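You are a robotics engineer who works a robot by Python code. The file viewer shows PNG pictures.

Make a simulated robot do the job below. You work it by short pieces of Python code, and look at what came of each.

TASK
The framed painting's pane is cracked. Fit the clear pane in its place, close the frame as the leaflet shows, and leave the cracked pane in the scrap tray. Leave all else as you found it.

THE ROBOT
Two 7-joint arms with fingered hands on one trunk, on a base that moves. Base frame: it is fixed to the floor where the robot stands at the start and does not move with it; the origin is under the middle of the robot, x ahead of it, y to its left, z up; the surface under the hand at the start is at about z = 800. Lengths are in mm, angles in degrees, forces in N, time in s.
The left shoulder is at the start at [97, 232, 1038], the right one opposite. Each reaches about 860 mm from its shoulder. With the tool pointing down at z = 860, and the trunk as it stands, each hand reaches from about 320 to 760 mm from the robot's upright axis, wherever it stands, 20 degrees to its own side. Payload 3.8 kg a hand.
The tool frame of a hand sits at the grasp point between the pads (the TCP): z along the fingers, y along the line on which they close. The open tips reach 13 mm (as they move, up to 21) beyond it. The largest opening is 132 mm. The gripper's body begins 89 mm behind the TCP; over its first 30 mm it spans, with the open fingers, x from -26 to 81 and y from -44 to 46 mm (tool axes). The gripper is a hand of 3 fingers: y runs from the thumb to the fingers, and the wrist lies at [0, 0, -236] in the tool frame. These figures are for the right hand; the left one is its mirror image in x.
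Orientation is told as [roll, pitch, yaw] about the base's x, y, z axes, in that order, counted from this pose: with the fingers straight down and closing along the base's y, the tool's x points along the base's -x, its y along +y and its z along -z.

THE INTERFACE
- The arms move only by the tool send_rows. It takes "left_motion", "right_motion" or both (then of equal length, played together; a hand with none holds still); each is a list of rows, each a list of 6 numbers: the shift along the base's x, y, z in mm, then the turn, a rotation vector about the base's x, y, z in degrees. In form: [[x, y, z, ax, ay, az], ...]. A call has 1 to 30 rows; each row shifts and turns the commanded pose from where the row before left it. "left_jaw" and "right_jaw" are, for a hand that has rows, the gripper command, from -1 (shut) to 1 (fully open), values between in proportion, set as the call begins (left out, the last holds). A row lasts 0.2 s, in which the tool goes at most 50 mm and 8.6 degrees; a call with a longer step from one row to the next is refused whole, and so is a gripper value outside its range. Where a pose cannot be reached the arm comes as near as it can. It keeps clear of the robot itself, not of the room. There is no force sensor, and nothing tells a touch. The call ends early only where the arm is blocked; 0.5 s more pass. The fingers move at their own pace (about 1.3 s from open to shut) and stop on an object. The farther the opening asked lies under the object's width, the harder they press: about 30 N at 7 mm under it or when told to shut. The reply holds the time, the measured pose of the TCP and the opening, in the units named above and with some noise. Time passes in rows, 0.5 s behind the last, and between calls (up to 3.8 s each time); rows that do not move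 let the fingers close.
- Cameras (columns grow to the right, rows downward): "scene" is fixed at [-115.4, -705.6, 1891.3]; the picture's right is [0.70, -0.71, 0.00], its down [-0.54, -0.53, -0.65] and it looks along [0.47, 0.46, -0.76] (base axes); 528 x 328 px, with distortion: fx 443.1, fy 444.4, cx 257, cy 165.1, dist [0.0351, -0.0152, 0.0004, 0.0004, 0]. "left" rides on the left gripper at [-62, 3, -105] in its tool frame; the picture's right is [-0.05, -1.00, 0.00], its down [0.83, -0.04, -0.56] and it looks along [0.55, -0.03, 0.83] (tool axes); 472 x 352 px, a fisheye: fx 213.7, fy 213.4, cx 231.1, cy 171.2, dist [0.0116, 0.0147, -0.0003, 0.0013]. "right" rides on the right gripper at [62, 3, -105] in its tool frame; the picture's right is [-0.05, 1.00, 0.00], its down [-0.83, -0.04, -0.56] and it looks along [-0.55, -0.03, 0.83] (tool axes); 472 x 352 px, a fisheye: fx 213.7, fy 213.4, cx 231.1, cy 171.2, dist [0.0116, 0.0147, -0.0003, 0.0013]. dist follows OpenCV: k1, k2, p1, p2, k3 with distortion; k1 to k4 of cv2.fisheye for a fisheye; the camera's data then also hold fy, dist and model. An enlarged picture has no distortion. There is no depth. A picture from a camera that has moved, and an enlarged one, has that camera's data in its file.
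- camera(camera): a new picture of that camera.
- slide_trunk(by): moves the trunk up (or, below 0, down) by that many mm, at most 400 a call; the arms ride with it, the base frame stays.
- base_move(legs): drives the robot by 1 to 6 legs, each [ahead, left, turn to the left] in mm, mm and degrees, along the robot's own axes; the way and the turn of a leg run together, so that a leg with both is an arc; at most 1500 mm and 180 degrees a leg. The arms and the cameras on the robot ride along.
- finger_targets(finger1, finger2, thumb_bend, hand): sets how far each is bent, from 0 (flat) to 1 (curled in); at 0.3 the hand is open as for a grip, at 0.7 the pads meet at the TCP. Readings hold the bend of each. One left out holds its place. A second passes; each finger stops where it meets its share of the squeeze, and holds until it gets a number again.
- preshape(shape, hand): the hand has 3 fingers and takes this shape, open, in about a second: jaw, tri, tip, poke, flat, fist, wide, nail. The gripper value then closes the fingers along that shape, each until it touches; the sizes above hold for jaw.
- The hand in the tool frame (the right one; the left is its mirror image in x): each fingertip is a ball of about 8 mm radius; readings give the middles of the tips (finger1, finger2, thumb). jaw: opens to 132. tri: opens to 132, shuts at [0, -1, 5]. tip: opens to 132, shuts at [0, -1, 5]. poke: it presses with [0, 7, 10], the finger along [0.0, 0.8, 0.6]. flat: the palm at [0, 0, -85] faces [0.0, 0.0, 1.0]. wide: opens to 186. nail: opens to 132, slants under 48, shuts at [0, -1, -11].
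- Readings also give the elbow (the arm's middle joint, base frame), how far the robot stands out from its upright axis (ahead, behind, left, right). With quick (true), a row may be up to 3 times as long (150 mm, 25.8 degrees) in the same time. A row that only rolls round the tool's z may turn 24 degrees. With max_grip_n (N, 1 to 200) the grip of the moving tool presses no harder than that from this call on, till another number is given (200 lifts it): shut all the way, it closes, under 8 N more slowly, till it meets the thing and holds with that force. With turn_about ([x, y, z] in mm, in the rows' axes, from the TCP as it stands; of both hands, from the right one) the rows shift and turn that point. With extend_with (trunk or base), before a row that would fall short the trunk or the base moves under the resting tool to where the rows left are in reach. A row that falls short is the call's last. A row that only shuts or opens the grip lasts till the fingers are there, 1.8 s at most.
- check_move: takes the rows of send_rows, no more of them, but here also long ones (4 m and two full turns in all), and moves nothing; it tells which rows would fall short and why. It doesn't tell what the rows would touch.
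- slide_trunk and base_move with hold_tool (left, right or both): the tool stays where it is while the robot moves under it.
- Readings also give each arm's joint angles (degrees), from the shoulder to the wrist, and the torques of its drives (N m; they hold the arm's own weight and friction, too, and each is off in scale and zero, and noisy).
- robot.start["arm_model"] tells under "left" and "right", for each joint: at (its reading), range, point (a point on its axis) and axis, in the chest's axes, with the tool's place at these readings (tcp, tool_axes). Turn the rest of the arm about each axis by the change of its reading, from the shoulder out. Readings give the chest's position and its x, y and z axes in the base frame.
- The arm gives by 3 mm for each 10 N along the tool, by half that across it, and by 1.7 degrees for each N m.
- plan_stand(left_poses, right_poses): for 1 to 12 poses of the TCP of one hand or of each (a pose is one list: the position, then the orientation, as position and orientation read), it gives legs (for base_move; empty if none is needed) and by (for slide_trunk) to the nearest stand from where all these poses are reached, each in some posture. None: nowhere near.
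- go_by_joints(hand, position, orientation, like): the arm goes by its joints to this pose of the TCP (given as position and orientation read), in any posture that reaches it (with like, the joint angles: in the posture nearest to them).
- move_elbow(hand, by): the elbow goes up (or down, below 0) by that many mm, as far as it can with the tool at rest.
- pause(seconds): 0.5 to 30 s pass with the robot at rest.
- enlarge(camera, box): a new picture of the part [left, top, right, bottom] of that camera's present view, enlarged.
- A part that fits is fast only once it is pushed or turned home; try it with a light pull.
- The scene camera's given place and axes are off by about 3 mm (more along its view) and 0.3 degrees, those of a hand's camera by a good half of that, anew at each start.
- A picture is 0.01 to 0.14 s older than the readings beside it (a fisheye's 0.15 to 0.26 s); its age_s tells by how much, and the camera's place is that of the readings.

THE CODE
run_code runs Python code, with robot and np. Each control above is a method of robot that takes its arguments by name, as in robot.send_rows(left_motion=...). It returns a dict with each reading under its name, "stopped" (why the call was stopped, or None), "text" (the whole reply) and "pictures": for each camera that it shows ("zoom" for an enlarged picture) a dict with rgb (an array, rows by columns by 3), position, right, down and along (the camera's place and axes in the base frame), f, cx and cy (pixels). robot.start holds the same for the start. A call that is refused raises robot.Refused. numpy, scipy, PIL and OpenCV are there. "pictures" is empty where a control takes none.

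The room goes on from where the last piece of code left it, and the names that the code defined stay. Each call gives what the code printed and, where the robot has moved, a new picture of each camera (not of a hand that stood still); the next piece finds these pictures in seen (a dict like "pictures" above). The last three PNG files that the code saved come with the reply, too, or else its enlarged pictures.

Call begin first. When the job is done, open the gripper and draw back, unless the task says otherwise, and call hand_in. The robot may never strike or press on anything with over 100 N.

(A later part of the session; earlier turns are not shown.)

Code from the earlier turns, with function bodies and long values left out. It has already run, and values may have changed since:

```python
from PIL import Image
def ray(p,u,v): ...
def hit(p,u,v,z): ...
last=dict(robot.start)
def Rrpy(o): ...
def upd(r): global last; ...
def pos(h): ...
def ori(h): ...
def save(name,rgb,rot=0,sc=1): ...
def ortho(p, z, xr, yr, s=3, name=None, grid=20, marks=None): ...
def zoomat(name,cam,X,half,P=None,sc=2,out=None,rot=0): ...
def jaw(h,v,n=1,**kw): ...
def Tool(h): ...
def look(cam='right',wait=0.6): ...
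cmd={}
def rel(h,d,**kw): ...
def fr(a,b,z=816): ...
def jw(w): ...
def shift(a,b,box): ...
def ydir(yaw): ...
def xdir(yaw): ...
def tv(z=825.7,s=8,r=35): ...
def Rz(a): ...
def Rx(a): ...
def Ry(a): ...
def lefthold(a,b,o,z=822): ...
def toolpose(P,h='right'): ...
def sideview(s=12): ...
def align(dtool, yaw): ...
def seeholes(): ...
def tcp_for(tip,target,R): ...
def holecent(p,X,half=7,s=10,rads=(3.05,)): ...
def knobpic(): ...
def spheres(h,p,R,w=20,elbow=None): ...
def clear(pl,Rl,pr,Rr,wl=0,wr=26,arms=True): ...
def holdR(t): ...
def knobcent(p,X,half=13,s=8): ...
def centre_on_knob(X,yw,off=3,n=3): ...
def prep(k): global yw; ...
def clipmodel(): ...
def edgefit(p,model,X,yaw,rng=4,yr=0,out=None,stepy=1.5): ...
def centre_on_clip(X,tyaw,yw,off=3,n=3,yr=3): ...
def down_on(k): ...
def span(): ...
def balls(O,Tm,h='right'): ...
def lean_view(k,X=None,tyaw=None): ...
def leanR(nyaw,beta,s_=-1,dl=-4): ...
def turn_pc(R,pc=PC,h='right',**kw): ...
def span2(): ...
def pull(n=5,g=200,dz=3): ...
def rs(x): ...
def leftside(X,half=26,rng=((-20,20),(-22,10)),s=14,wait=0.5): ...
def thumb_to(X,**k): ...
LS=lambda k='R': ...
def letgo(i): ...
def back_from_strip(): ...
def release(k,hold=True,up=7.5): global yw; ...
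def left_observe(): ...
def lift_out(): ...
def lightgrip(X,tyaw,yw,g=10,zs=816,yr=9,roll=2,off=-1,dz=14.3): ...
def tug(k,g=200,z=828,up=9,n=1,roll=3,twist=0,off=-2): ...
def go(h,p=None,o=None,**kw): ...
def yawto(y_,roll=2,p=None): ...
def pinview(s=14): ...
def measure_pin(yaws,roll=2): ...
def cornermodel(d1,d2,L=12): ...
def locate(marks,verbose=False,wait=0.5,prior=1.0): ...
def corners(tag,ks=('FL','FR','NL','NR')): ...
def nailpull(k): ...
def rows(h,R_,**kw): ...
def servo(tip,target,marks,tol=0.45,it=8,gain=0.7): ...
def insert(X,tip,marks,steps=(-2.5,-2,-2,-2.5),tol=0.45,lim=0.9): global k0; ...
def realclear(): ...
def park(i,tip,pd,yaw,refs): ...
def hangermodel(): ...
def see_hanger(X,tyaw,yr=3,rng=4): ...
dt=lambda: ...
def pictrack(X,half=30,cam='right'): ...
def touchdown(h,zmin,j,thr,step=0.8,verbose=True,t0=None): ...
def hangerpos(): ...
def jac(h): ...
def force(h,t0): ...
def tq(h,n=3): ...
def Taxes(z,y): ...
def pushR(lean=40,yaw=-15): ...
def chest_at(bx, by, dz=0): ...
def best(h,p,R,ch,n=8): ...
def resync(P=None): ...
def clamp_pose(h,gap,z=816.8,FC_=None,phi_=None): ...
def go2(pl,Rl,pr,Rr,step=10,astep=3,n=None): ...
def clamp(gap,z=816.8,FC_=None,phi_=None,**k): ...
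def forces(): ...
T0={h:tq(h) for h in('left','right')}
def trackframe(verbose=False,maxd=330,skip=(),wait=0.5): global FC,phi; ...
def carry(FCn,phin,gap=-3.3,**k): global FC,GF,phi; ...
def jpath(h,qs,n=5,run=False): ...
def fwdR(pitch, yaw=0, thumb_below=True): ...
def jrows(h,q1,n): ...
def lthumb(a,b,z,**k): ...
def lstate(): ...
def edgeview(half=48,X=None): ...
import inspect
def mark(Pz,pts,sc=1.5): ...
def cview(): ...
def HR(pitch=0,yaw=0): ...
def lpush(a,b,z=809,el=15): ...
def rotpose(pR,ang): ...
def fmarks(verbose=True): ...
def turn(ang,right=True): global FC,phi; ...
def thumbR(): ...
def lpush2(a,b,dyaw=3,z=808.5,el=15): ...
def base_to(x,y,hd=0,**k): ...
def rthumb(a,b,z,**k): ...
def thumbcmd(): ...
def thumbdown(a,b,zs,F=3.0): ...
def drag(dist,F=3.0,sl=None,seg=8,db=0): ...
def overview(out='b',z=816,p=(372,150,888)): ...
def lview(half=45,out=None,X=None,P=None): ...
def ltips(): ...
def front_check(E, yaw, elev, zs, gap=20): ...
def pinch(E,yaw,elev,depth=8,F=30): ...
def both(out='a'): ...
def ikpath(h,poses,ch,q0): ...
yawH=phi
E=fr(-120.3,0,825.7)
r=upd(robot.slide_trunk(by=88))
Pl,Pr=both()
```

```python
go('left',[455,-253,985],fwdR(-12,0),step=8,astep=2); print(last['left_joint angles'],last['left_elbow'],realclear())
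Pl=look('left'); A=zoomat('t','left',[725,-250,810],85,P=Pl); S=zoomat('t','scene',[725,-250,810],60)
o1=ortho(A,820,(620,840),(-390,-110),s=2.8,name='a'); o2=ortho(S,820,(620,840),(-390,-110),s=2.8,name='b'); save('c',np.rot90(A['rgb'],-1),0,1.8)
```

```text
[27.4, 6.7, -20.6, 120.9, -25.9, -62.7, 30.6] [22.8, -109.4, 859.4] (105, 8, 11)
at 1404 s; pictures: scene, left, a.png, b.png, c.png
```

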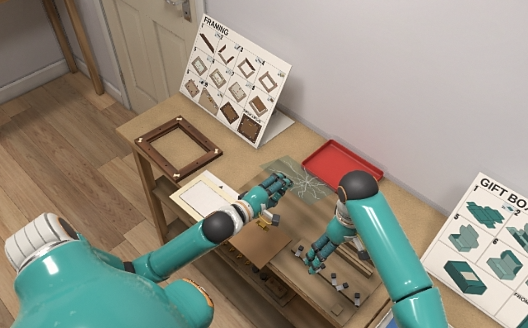

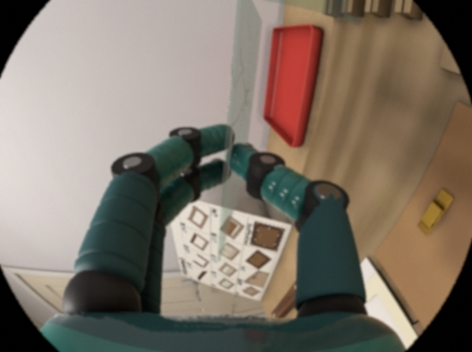

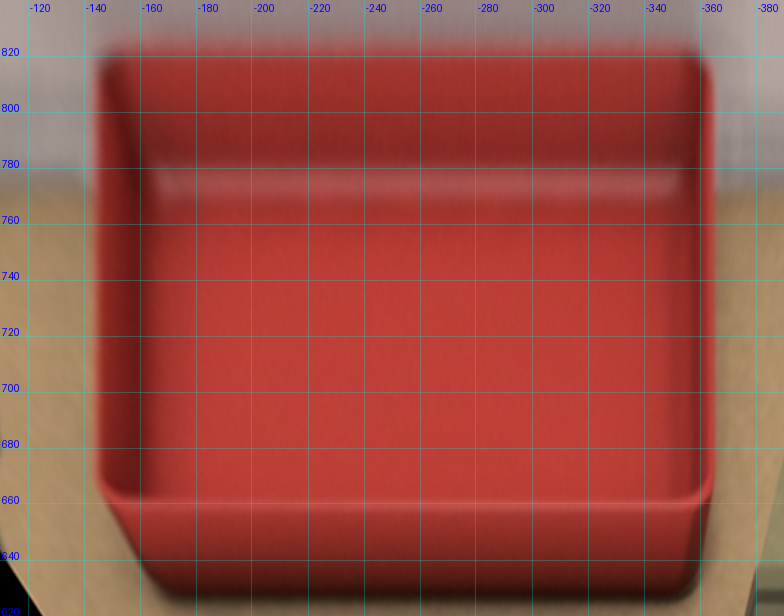

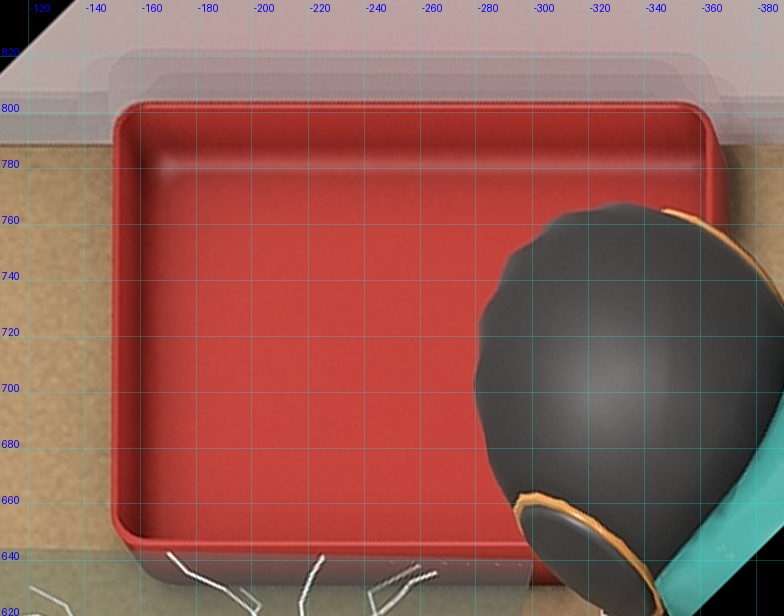

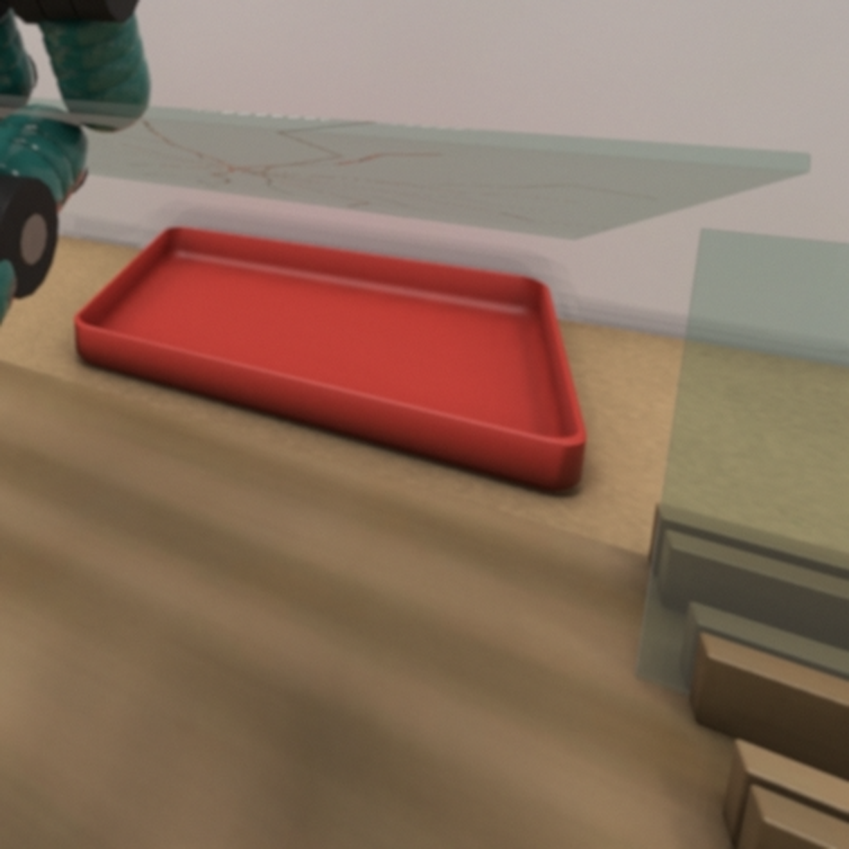

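```python
base_to(-10,-370)
go('left',[600,-254,975],fwdR(-25,0),step=8,astep=2); print(last['left_joint angles'],last['left_elbow'],realclear())
go('right',[505,-455,1005],Rz(62),step=15,astep=3); print(last['right_joint angles'],realclear())
go('left',[645,-254,925],fwdR(-38,0),step=8,astep=2); print(last['left_joint angles'],last['left_elbow'],realclear(),last['left_fingertips'])
Pl,Pr=both()
A=zoomat('t','left',[725,-250,810],100,P=Pl); save('b',np.rot90(A['rgb'],-1),0,1.6)
_=zoomat('c','right',[680,-254,850],70,P=Pr,out='c',sc=1.6)
```

```text
base [-6.8, -370.4, 0.1] [ 557.7 -257.5  984.8] [ 477.9 -491.5 1010.4] [-9.9, -370.8, 1168.5]
[39.0, 6.1, -14.2, 112.4, -13.8, -75.9, 24.6] [187.3, -129.6, 888.4] (131, 8, 12)
[94.9, 41.1, -60.5, 83.9, 88.7, -101.3, -89.5] (81, 8, 11)
[47.4, 5.7, -9.5, 95.8, -6.3, -79.3, 22.4] [229.9, -140.1, 913.6] (100, 7, 12) [[-11.8, 5.3, 4.9], [12.6, 5.7, 3.8], [-0.3, -7.8, 3.3]]
at 1413 s; pictures: scene, right, left, a.png, b.png, c.png
```

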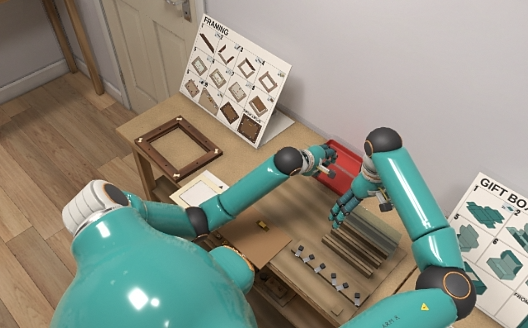

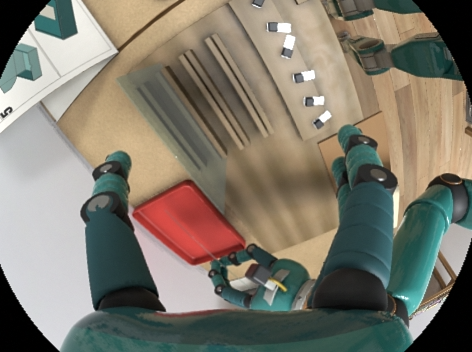

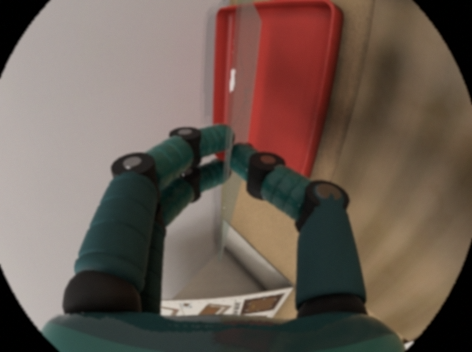

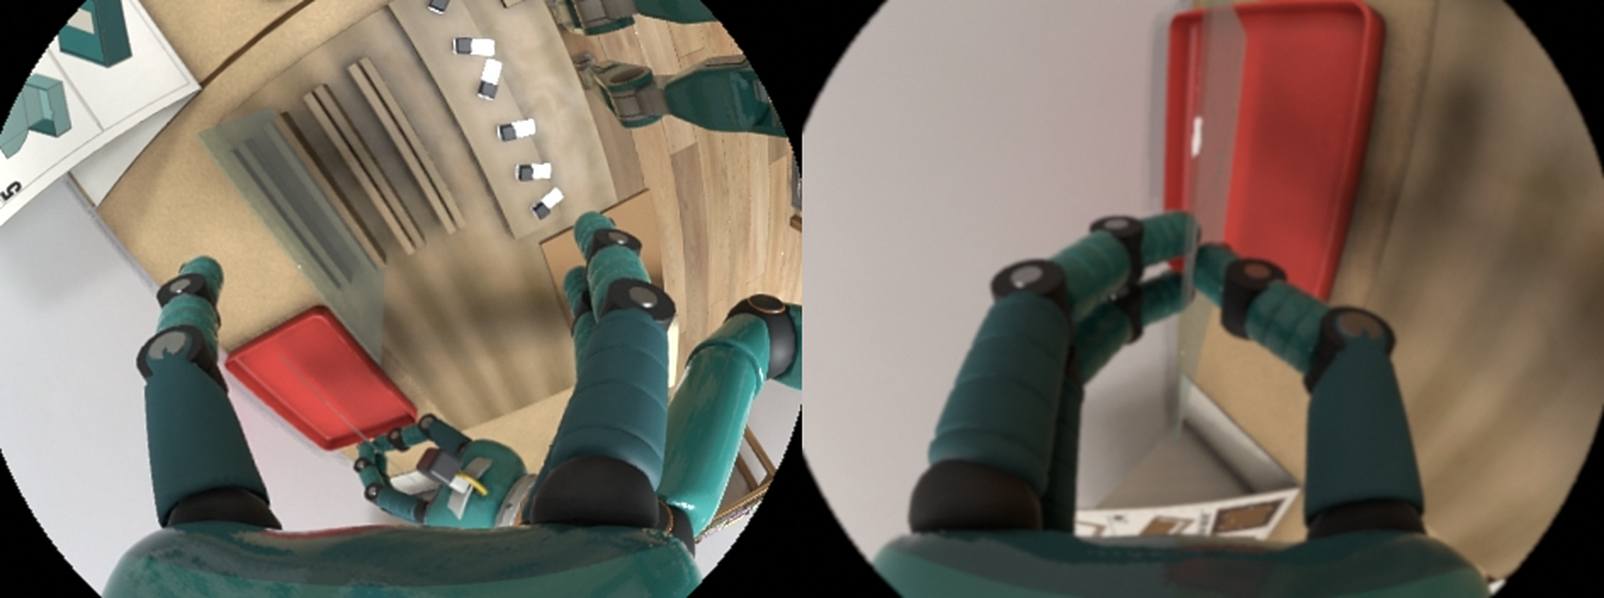

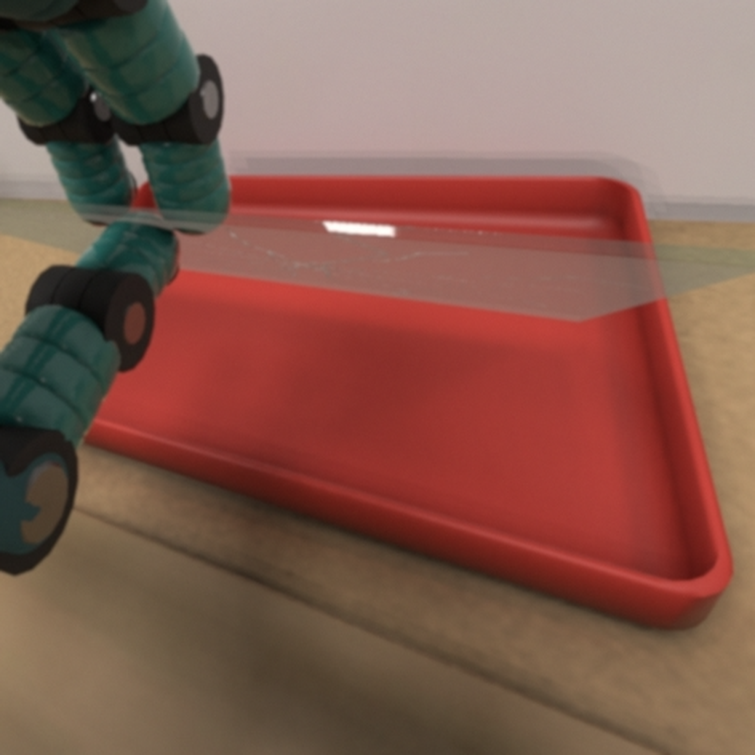

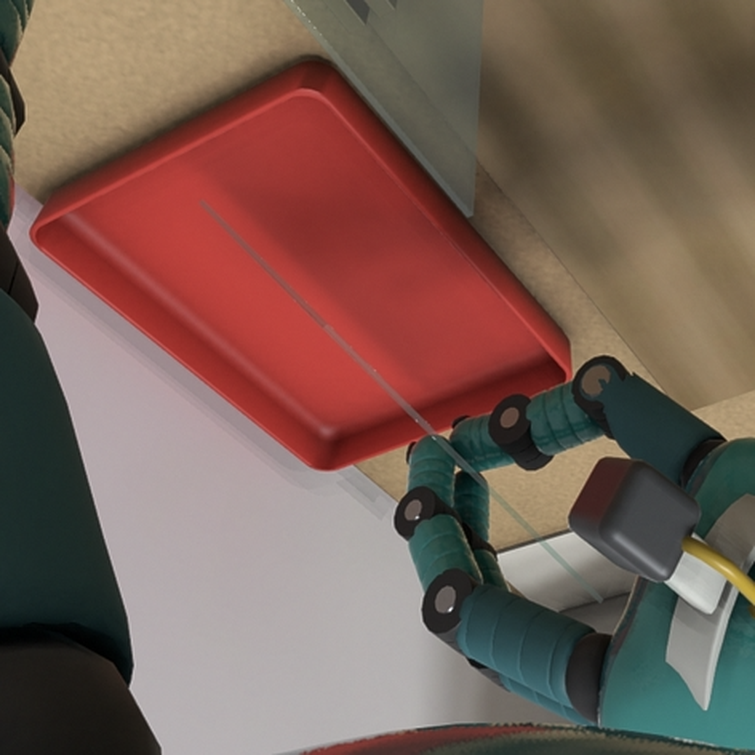

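```python
A=zoomat('t','right',[728,-254,815],60,P=Pr); o1=ortho(A,821,(610,830),(-390,-120),s=2.6,name='a')
r=upd(robot.move_elbow(hand='left',by=60)); print(last['left_elbow'],last['left_joint angles'],pos('left'))
bc=np.array([0,-1.0,3.8])
def lball(X,R,**k): return go('left',tcp_for(bc,np.array(X,float),R),R,**k)
Rt=fwdR(-38,0)
lball([652,-254,900],Rt,step=5); T0['left']=tq('left',2)
lball([652,-254,888],Rt,step=2); tq('left',1); print(force('left',T0['left']))
def arc(ang): return [732-117*np.cos(np.radians(ang)),-254,804+117*np.sin(np.radians(ang))]
for ang in (42,37,32): lball(arc(ang),Rt,step=3)
tq('left',1); print(force('left',T0['left']),last['left_fingertips'],last['left_elbow'])
Pl=look('left'); Pr=look('right',0)
A=zoomat('t','left',[700,-260,820],110,P=Pl); save('b',np.rot90(A['rgb'],-1),0,1.6)
_=zoomat('c','right',[680,-254,830],55,P=Pr,out='c',sc=1.6)
```

```text
[270.1, -40.4, 973.9] [55.8, 28.4, -34.0, 96.2, 10.3, -78.2, 49.3] [ 645.  -253.4  923.7]
[-0.62 -0.02 -0.38]
[-0.75  0.08 -0.95] [[-11.7, 3.8, 4.4], [12.5, 4.2, 3.4], [0.2, -9.0, 3.8]] [248.0, -39.8, 946.4]
at 1422 s; pictures: scene, left, a.png, b.png, c.png
```

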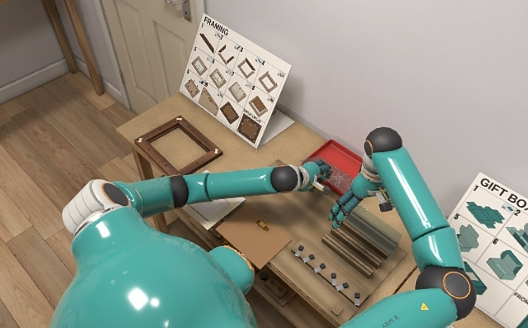

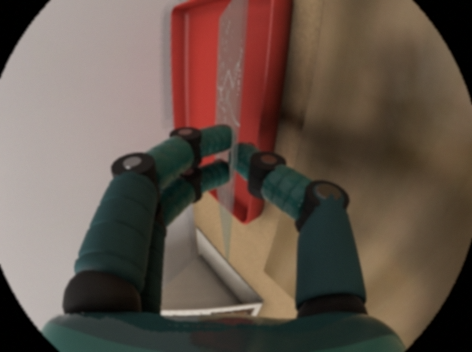

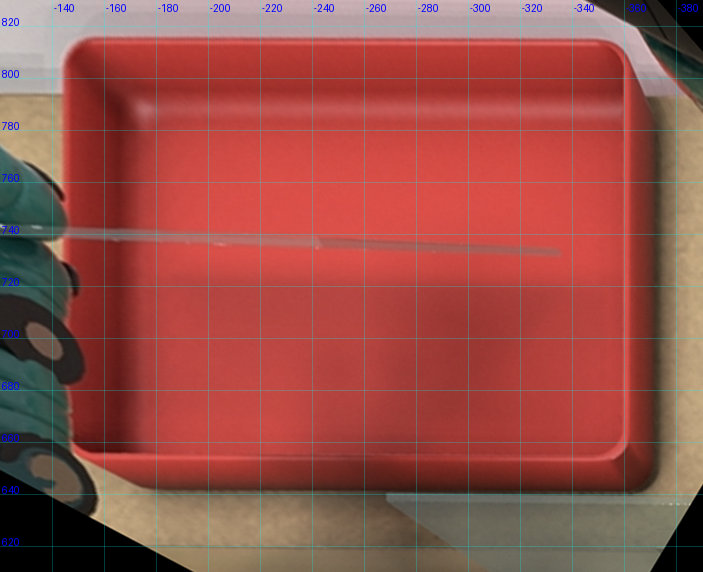

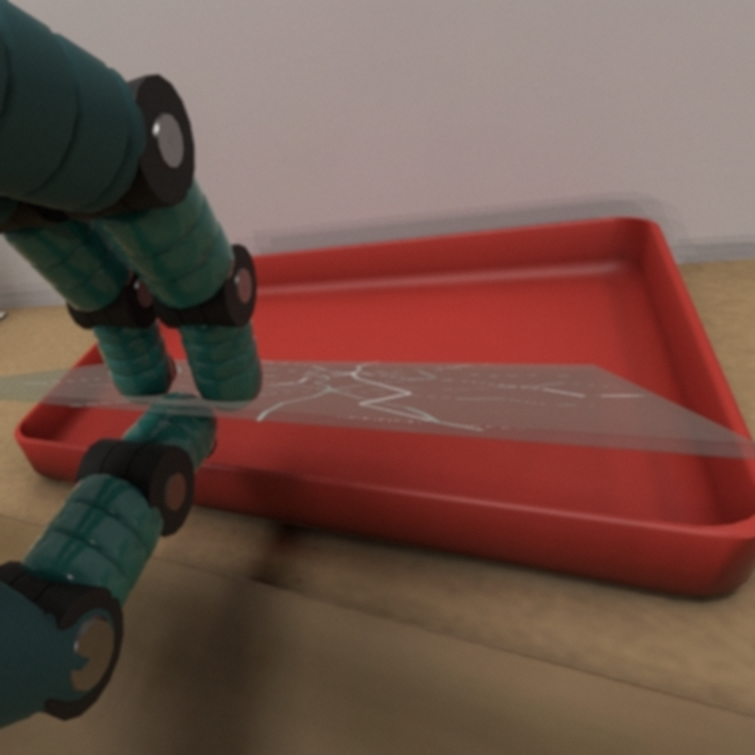

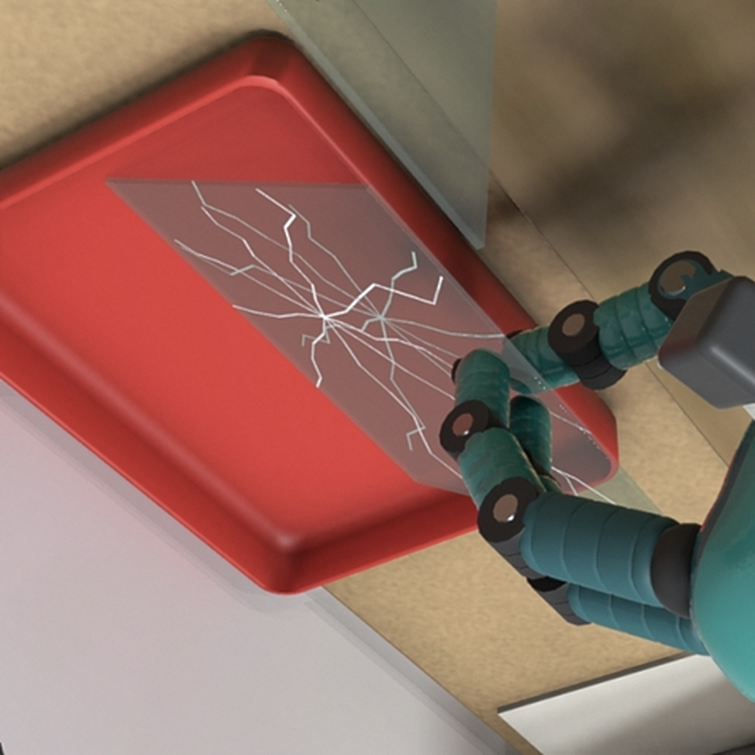

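```python
def arc(ang): return [735-117*np.cos(np.radians(ang)),-254,804+117*np.sin(np.radians(ang))]
ims=[]
for ang in (26,21,17):
    lball(arc(ang),Rt,step=2.5); tq('left',1); f=force('left',T0['left']); print(ang,f,last['left_fingertips'],last['left_elbow'])
    assert np.linalg.norm(f)<5
Pl=look('left'); Pr=look('right',0)
A=zoomat('t','left',[640,-254,825],120,P=Pl); save('b',np.rot90(A['rgb'],-1),0,1.6)
_=zoomat('c','right',[660,-254,820],55,P=Pr,out='c',sc=1.6)
```

```text
26 [-0.98 -0.13 -1.64] [[-11.7, 3.8, 4.4], [12.5, 4.2, 3.4], [-0.5, -9.2, 3.5]] [241.4, -37.0, 947.5]
21 [-0.57 -0.08 -2.21] [[-11.7, 3.8, 4.4], [11.9, 4.4, 4.1], [-0.5, -9.2, 3.5]] [238.1, -37.9, 942.1]
17 [-1.31 -0.3  -3.23] [[-12.1, 4.6, 4.6], [11.9, 4.4, 4.1], [-0.5, -9.2, 3.5]] [235.9, -35.6, 937.4]
at 1428 s; pictures: scene, left, b.png, c.png
```

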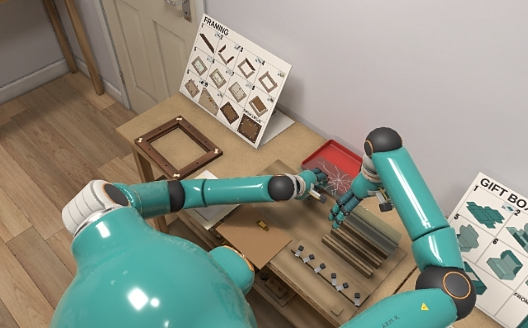

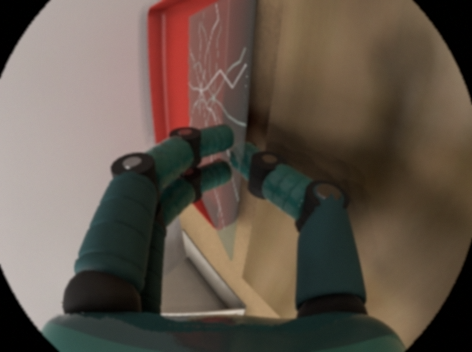

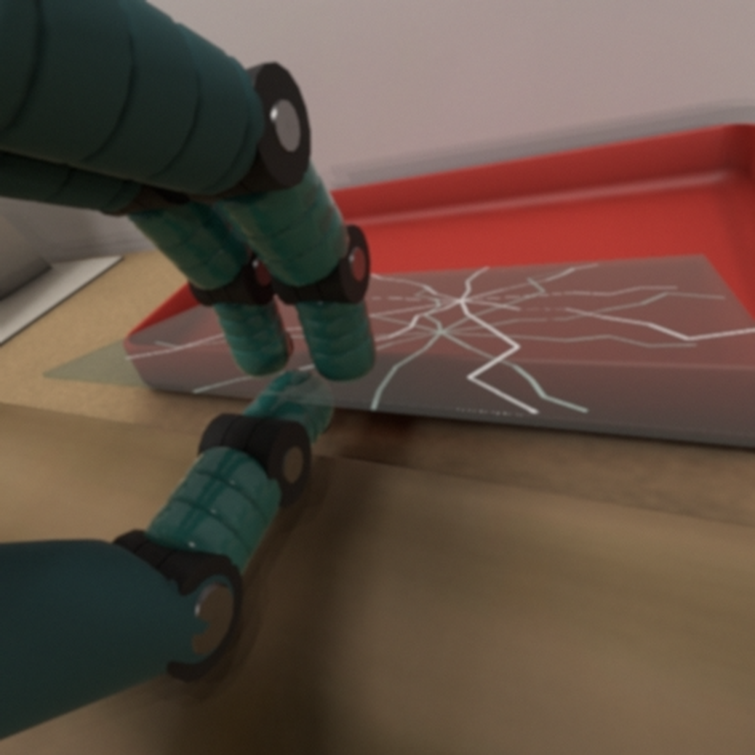

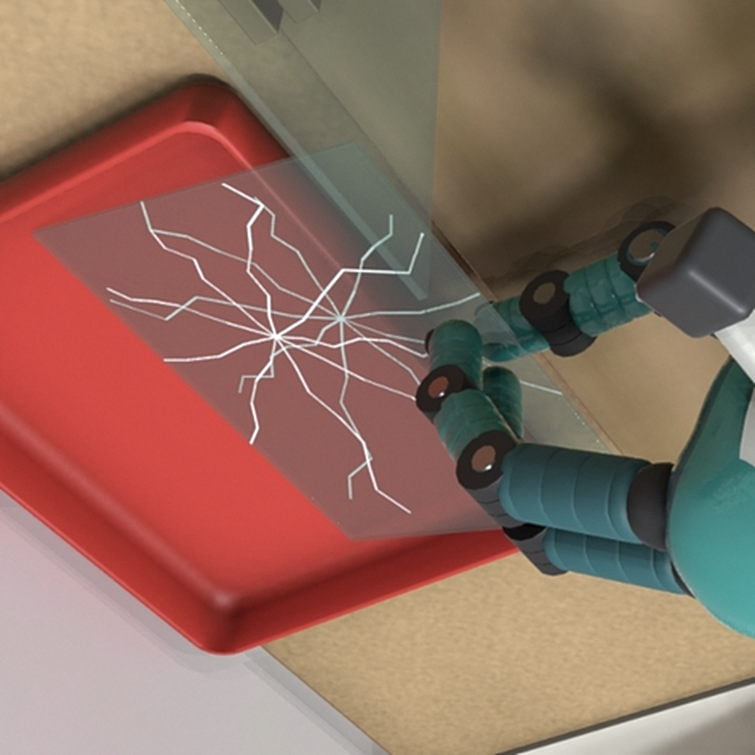

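```python
O,Tm=Tool('left'); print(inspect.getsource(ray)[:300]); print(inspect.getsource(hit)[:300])
def tool_hit(P,u,v,x):
    d=ray(P,u,v); d=d[1] if isinstance(d,tuple) else d; C=Tm.T@(np.array(P['position'])-O); dd=Tm.T@np.ravel(d); return C+dd*(x-C[0])/dd[0]
im=np.array(Image.open('b.png')); H=A['rgb'].shape[0]
for nm,(U,V),x in (('distal hub',(291,466),-9.5),('distal low',(291,505),-9.5),('prox hub',(212,613),-11),('prox low',(185,677),-11)):
    u,v=V/1.6,H-1-U/1.6; t=tool_hit(A,u,v,x); print(nm,t.round(1),(O+Tm@t).round(1))
for nm,(U,V) in (('far right',(704,256)),('near left',(45,374))):
    print(nm,hit(A,V/1.6,H-1-U/1.6,805 if nm[0]=='f' else 842))
Az=zoomat('t','right',[660,-254,820],55,P=Pr)
print([hit(Az,U/1.6,V/1.6,z).round(1) for U,V,z in ((33,233,805),(352,541,805),(357,143,842))])
```

```text
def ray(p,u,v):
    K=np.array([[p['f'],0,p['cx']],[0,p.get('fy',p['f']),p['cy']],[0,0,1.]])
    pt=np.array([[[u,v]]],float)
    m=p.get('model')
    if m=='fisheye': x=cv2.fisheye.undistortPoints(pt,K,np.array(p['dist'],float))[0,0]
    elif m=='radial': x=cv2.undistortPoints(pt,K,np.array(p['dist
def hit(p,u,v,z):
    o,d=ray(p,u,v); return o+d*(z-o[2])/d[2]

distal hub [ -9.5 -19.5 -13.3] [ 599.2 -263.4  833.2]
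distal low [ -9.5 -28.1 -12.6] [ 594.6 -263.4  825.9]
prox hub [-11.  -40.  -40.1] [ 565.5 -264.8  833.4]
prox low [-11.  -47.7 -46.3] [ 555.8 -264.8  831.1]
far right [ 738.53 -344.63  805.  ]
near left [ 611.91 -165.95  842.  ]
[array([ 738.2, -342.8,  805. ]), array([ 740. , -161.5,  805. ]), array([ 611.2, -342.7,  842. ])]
at 1428 s; pictures: 2924_zoom.png
```

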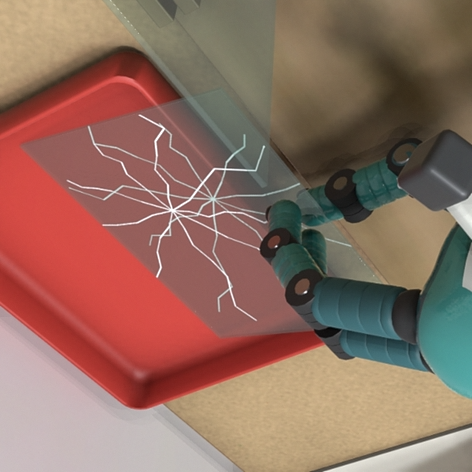

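```python
lball(arc(14.8),Rt,step=1.5); tq('left',1); print(force('left',T0['left']))
lball(arc(13.8),Rt,step=1); tq('left',1); print(force('left',T0['left']))
jaw('left',jw(14),n=4); tq('left',1); print(last['left_width'],last['left_fingertips'],force('left',T0['left']))
Pl=look('left'); i1=np.rot90(zoomat('t','left',[640,-254,825],120,P=Pl)['rgb'],-1)
rel('left',[-14,0,0],step=2); rel('left',[-18,0,3],step=4); tq('left',1); print(force('left',T0['left']))
Pl=look('left'); Pr=look('right',0)
i2=np.rot90(zoomat('t','left',[640,-254,825],120,P=Pl)['rgb'],-1); save('b',np.hstack([i1,i2]),0,1.5)
Az=zoomat('c','right',[680,-254,820],55,P=Pr,out='c',sc=1.6)
```

```text
[-3.58 -0.19 -4.69]
[-2.14  0.64 -6.27]
13.6 [[-12.3, 16.2, 5.2], [12.4, 15.2, 5.7], [0.1, -16.6, 4.1]] [ 0.36  0.13 -1.35]
[ 0.    0.31 -0.9 ]
at 1443 s; pictures: scene, left, b.png, c.png
```

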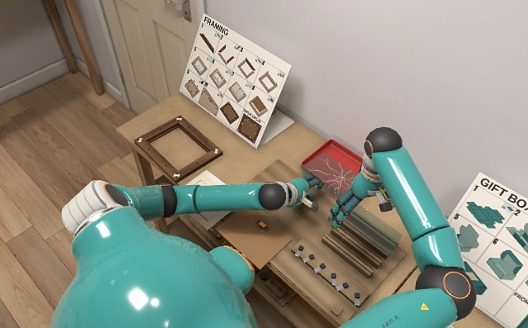

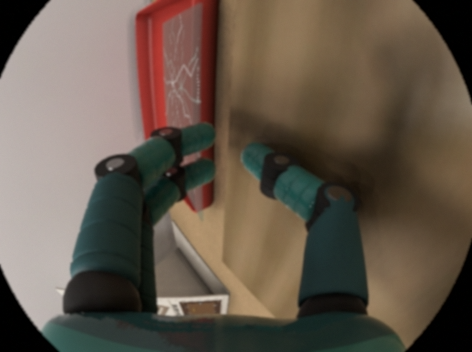

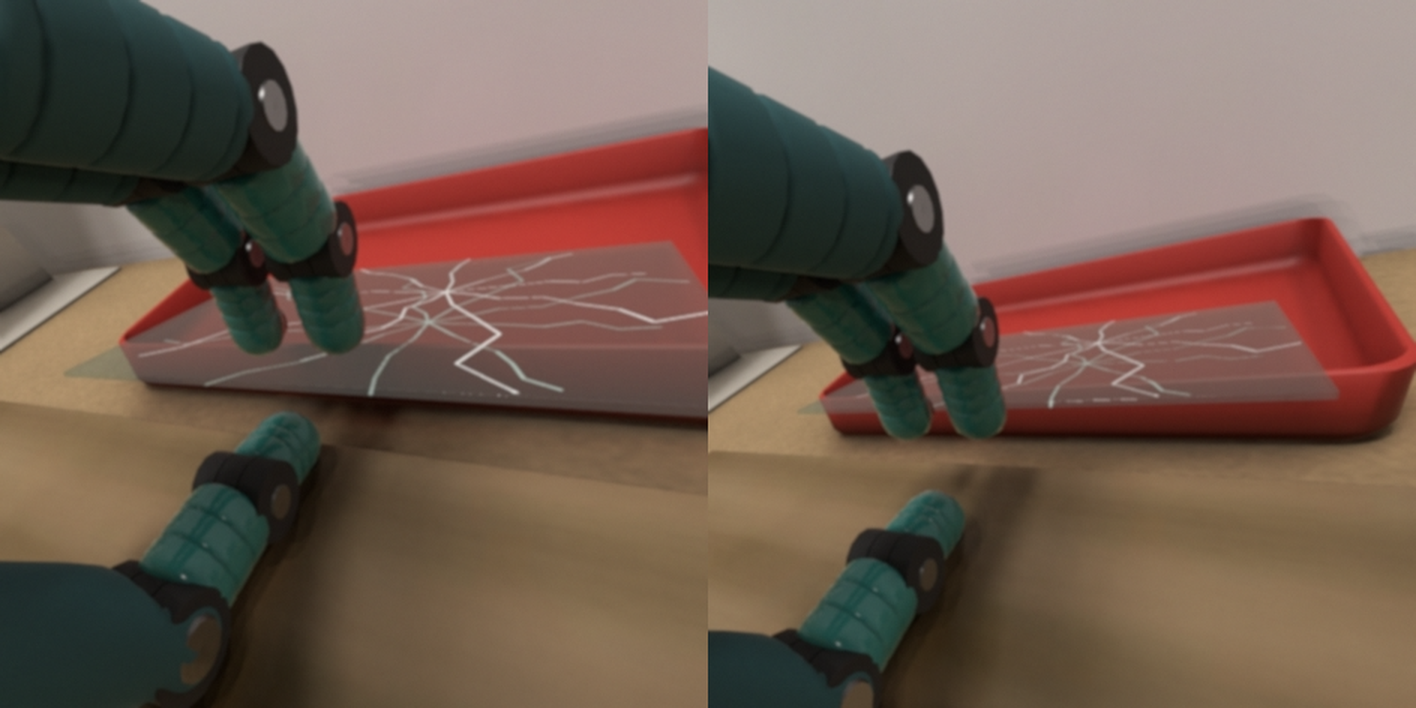

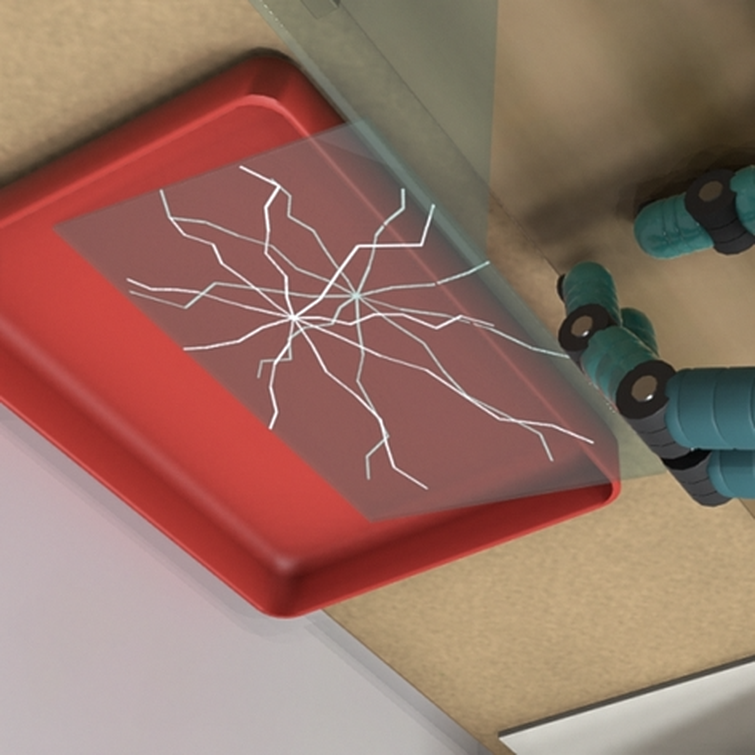

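```python
go('left',[570,-254,880],fwdR(-45,0),step=8,astep=2)
go('left',[570,-254,890],fwdR(-70,0),step=8,astep=2.5); print(last['left_joint angles'],last['left_elbow'],realclear())
Rv=fwdR(-94,0)
go('left',[585,-254,880],Rv,step=8,astep=2.5); jaw('left',1,n=3); tq('left',1); print(last['left_joint angles'],last['left_elbow'],realclear(),last['left_fingertips'])
fo=np.array([0,74,5.2])
def lfin(x,y,z,**k): return go('left',tcp_for(fo,np.array([x,y,z],float),Rv),Rv,**k)
lfin(663,-253,845,step=6); lfin(663,-253,836,step=3); T0['left']=tq('left',3); z=832
for i in range(10):
    lfin(663,-253,z,n=2); tq('left',1); f=force('left',T0['left']); print(round(z,1),f.round(1),end='; ')
    if -f[2]>1.9: break
    z-=1.2 if -f[2]<1 else 0.7
Pr=look('right'); Az=zoomat('c','right',[690,-254,820],55,P=Pr,out='c',sc=1.6); zL=z
```

```text
[60.7, 24.8, -27.6, 90.4, 32.8, -103.3, 42.7] [291.6, -64.1, 992.2] (103, 8, 10)
[76.9, 18.1, -25.6, 51.5, 43.3, -108.2, 30.0] [336.2, -127.7, 1059.4] (127, 7, 4) [[-12.5, 73.5, 5.0], [12.2, 73.8, 5.4], [-0.2, -74.5, 3.8]]
832 [-0.4  0.  -0.4]; 830.8 [-0.2  0.1 -1.5]; 830.1 [-0.2 -0.1 -1.1]; 829.4 [-0.1 -0.1 -1.2]; 828.7 [-0.4  0.1 -1.4]; 828.0 [ 0.2  0.  -0.3]; 826.8 [-0.1 -0.1 -0.7]; 825.6 [-0.  -0.  -0.6]; 824.4 [-0.1  0.  -0.4]; 823.2 [ 0.1 -0.  -0. ];
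at 1475 s; pictures: scene, left, c.png
```

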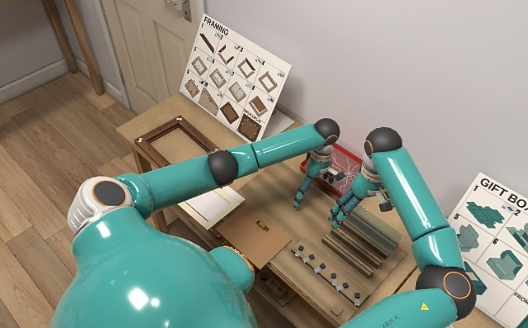

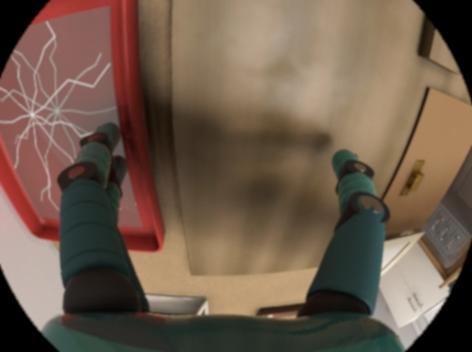

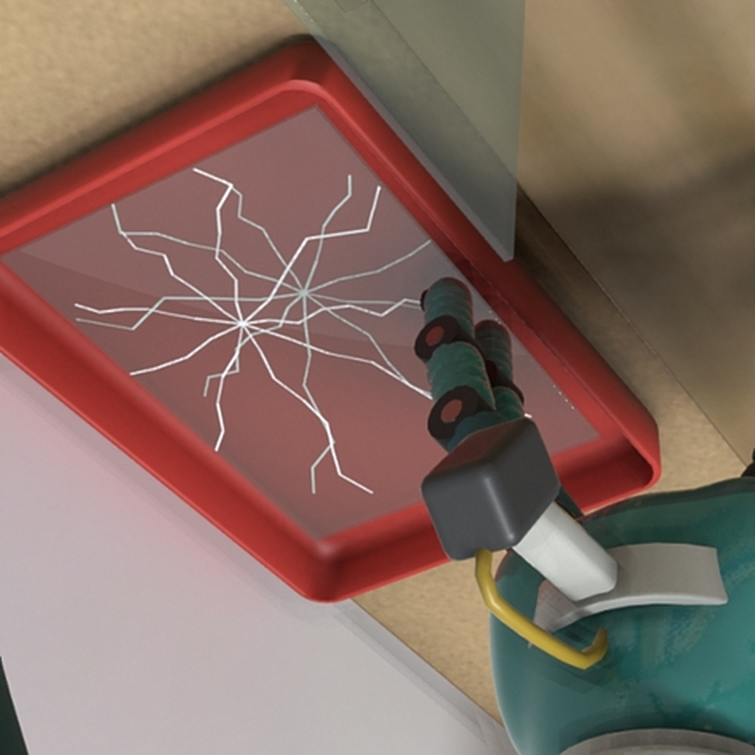

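```python
lfin(663,-253,850,step=5); go('left',[570,-235,900],fwdR(-88,0),step=10,astep=2); jaw('left',jw(30),n=3)
go('left',[545,-215,975],fwdR(-85,0),step=15,astep=2); print(last['left_joint angles'],realclear())
Pr=look('right'); A=zoomat('t','right',[728,-254,815],60,P=Pr); o1=ortho(A,821,(610,830),(-390,-120),s=2.4,name='a')
B=zoomat('t','right',[570,-454,939],110,P=Pr); save('b',mark(B,[[570,-365,939],[570,-543,939],[570,-365,826],[570,-543,826]],1.7))
Pl=look('left',0); save('c',Pl['rgb'],0,1.7)
```

```text
[79.8, 42.3, -43.2, 83.9, 70.9, -106.5, 50.0] (115, 8, 4)
at 1483 s; pictures: scene, left, a.png, b.png, c.png
```

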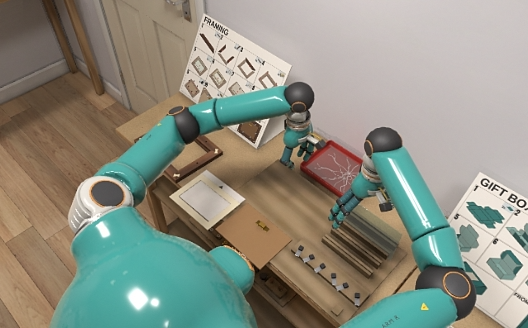

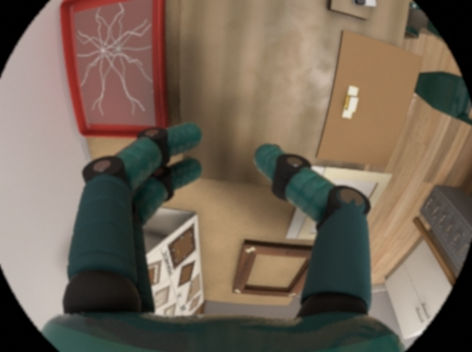

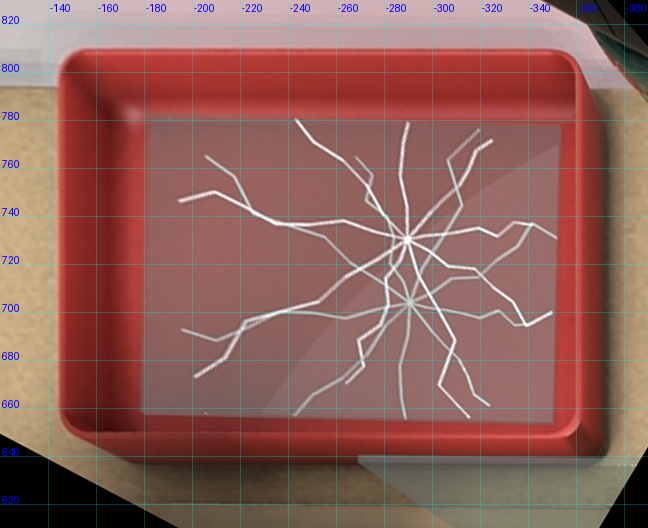

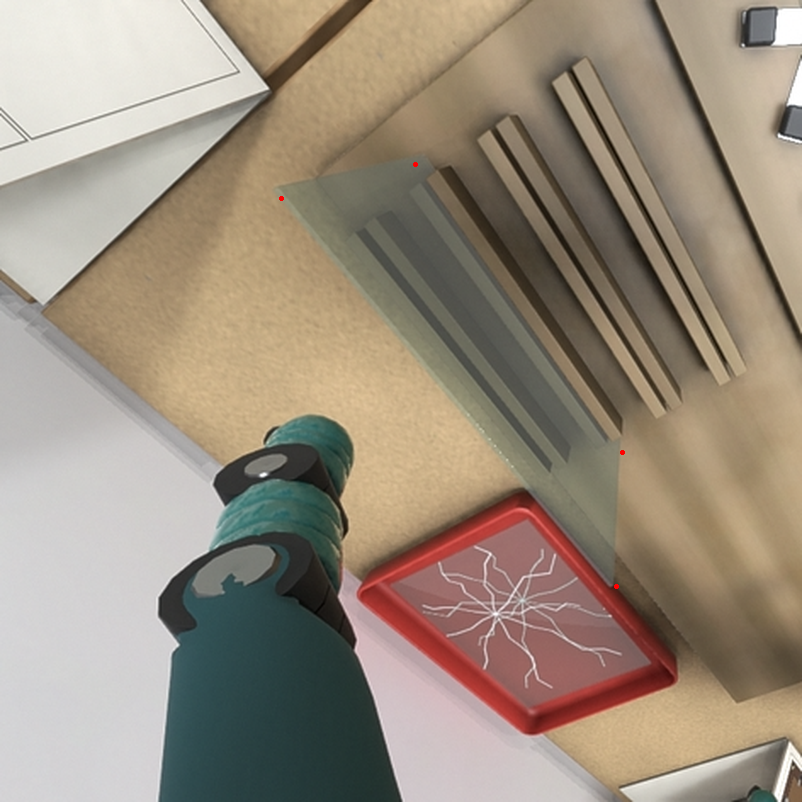

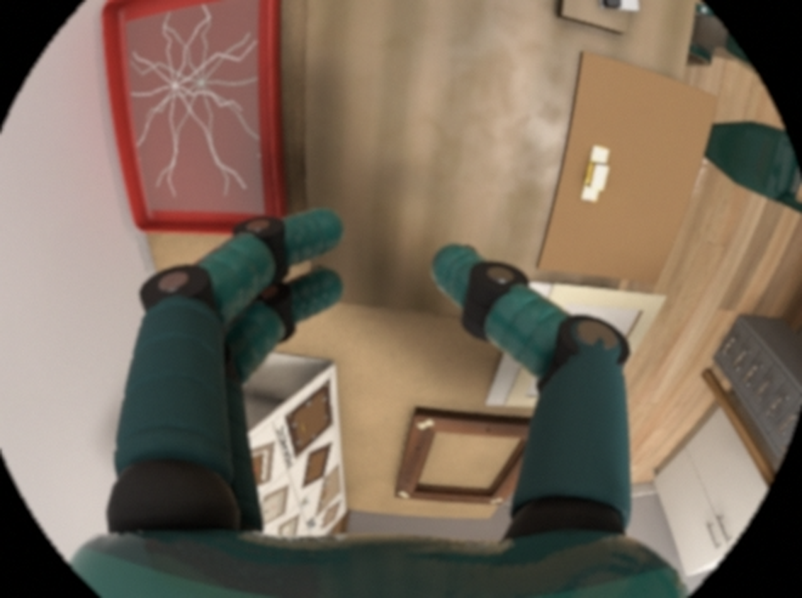

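```python
for z in (936,938,940): print(z,hit(B,613/1.7,586/1.7,z).round(1),hit(B,276/1.7,187/1.7,z).round(1))
print(last['left_joint angles'],last['chest position'])
q0=last['left_joint angles']
for by in (-500,-560):
    ch=chest_at(20,by,92); print(by)
    ikpath('left',[((560,by+150,975),fwdR(-85)),((570,-454,990),fwdR(-90)),((570,-454,928),fwdR(-90)),((570,-454,980),fwdR(-90)),((540,by+150,1000),fwdR(-60)),((560,by+150,1000),fwdR(-10))],ch,q0)
```

```text
936 [ 572.6 -363.1  936. ] [ 570.5 -546.2  936. ]
938 [ 571.5 -364.8  938. ] [ 569.4 -545.8  938. ]
940 [ 570.3 -366.4  940. ] [ 568.3 -545.4  940. ]
[79.8, 42.3, -43.1, 83.8, 70.9, -106.6, 50.0] [-10.5, -370.8, 1168.5]
-500
[ 570 -454  990] e 0 minmargin 24 [111.  35. -90.  69. 107. -83.  54.] elbow [ 374. -230. 1254.]
[ 570 -454  928] e 0 minmargin 33 [104.  34. -88.  69. 101. -79.  56.] elbow [ 380. -228. 1214.]
[ 570 -454  980] e 0 minmargin 33 [110.  35. -89.  69. 106. -82.  55.] elbow [ 375. -229. 1248.]
[ 540 -350 1000] e 0 minmargin 26 [105.  64. -86. 118.  70. -72.  82.] elbow [ 313.  -77. 1258.]
[ 560 -350 1000] e 0 minmargin 12 [ 55.  53. -60. 130. -17. -84.  84.] elbow [ 266.  -58. 1031.]
-560
[ 570 -454  990] e 0 minmargin 24 [110.  44. -90.  75. 107. -82.  52.] elbow [ 364. -240. 1258.]
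[ 570 -454  928] e 0 minmargin 33 [103.  43. -89.  75. 101. -79.  53.] elbow [ 370. -238. 1218.]
[ 570 -454  980] e 0 minmargin 33 [109.  44. -90.  75. 106. -82.  52.] elbow [ 365. -239. 1251.]
[ 540 -410 1000] e 0 minmargin 26 [105.  64. -86. 118.  70. -72.  82.] elbow [ 313. -137. 1258.]
[ 560 -410 1000] e 0 minmargin 12 [ 55.  53. -60. 130. -17. -84.  84.] elbow [ 266. -118. 1031.]
at 1483 s; pictures: none, as the robot has not moved
```

```python
go('right',[385,-545,1015],Rz(50),step=20,astep=3); print(last['right_joint angles'],last['right_elbow'])
go('left',[540,-240,995],fwdR(-85,0),step=15,astep=2)
base_to(10,-520)
Rc=fwdR(-90,-0.66); jaw('left',jw(22),n=2)
go('left',[570.4,-455.3,985],Rc,step=12,astep=1.5,check=True)
go('left',[570.4,-455.3,985],Rc,step=12,astep=1.5); print(last['left_joint angles'],realclear(),last['right_elbow'])
go('left',[570.4,-455.3,960],Rc,step=6); print(last['left_joint angles'])
Pl,Pr=both(); A=lview(60,P=Pl); save('b',mark(A,ltips()+[[570.4+0.0116*d,-455.3+d,938] for d in (-40,-20,0,20,40,90)],1.7))
```

```text
[86.0, 63.9, -53.6, 119.1, 97.8, -100.9, -65.4] [277.7, -815.3, 1193.5]
STOPPED stopped in leg 1: the robot was blocked (the scanner: something stands in the base's way); the commanded pose is now the measured one
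base [-0.7, -452.3, -0.1] [ 548.6 -316.9  993. ] [ 393.2 -620.7 1015.4] [-0.9, -448.5, 1167.2]
every row is in reach
[98.0, 19.5, -54.9, 53.9, 75.7, -102.1, 51.5] (140, 8, 4) [291.4, -896.2, 1188.4]
[95.7, 18.7, -55.6, 53.4, 74.2, -99.8, 50.9]
at 1497 s; pictures: scene, right, left, a.png, b.png
```

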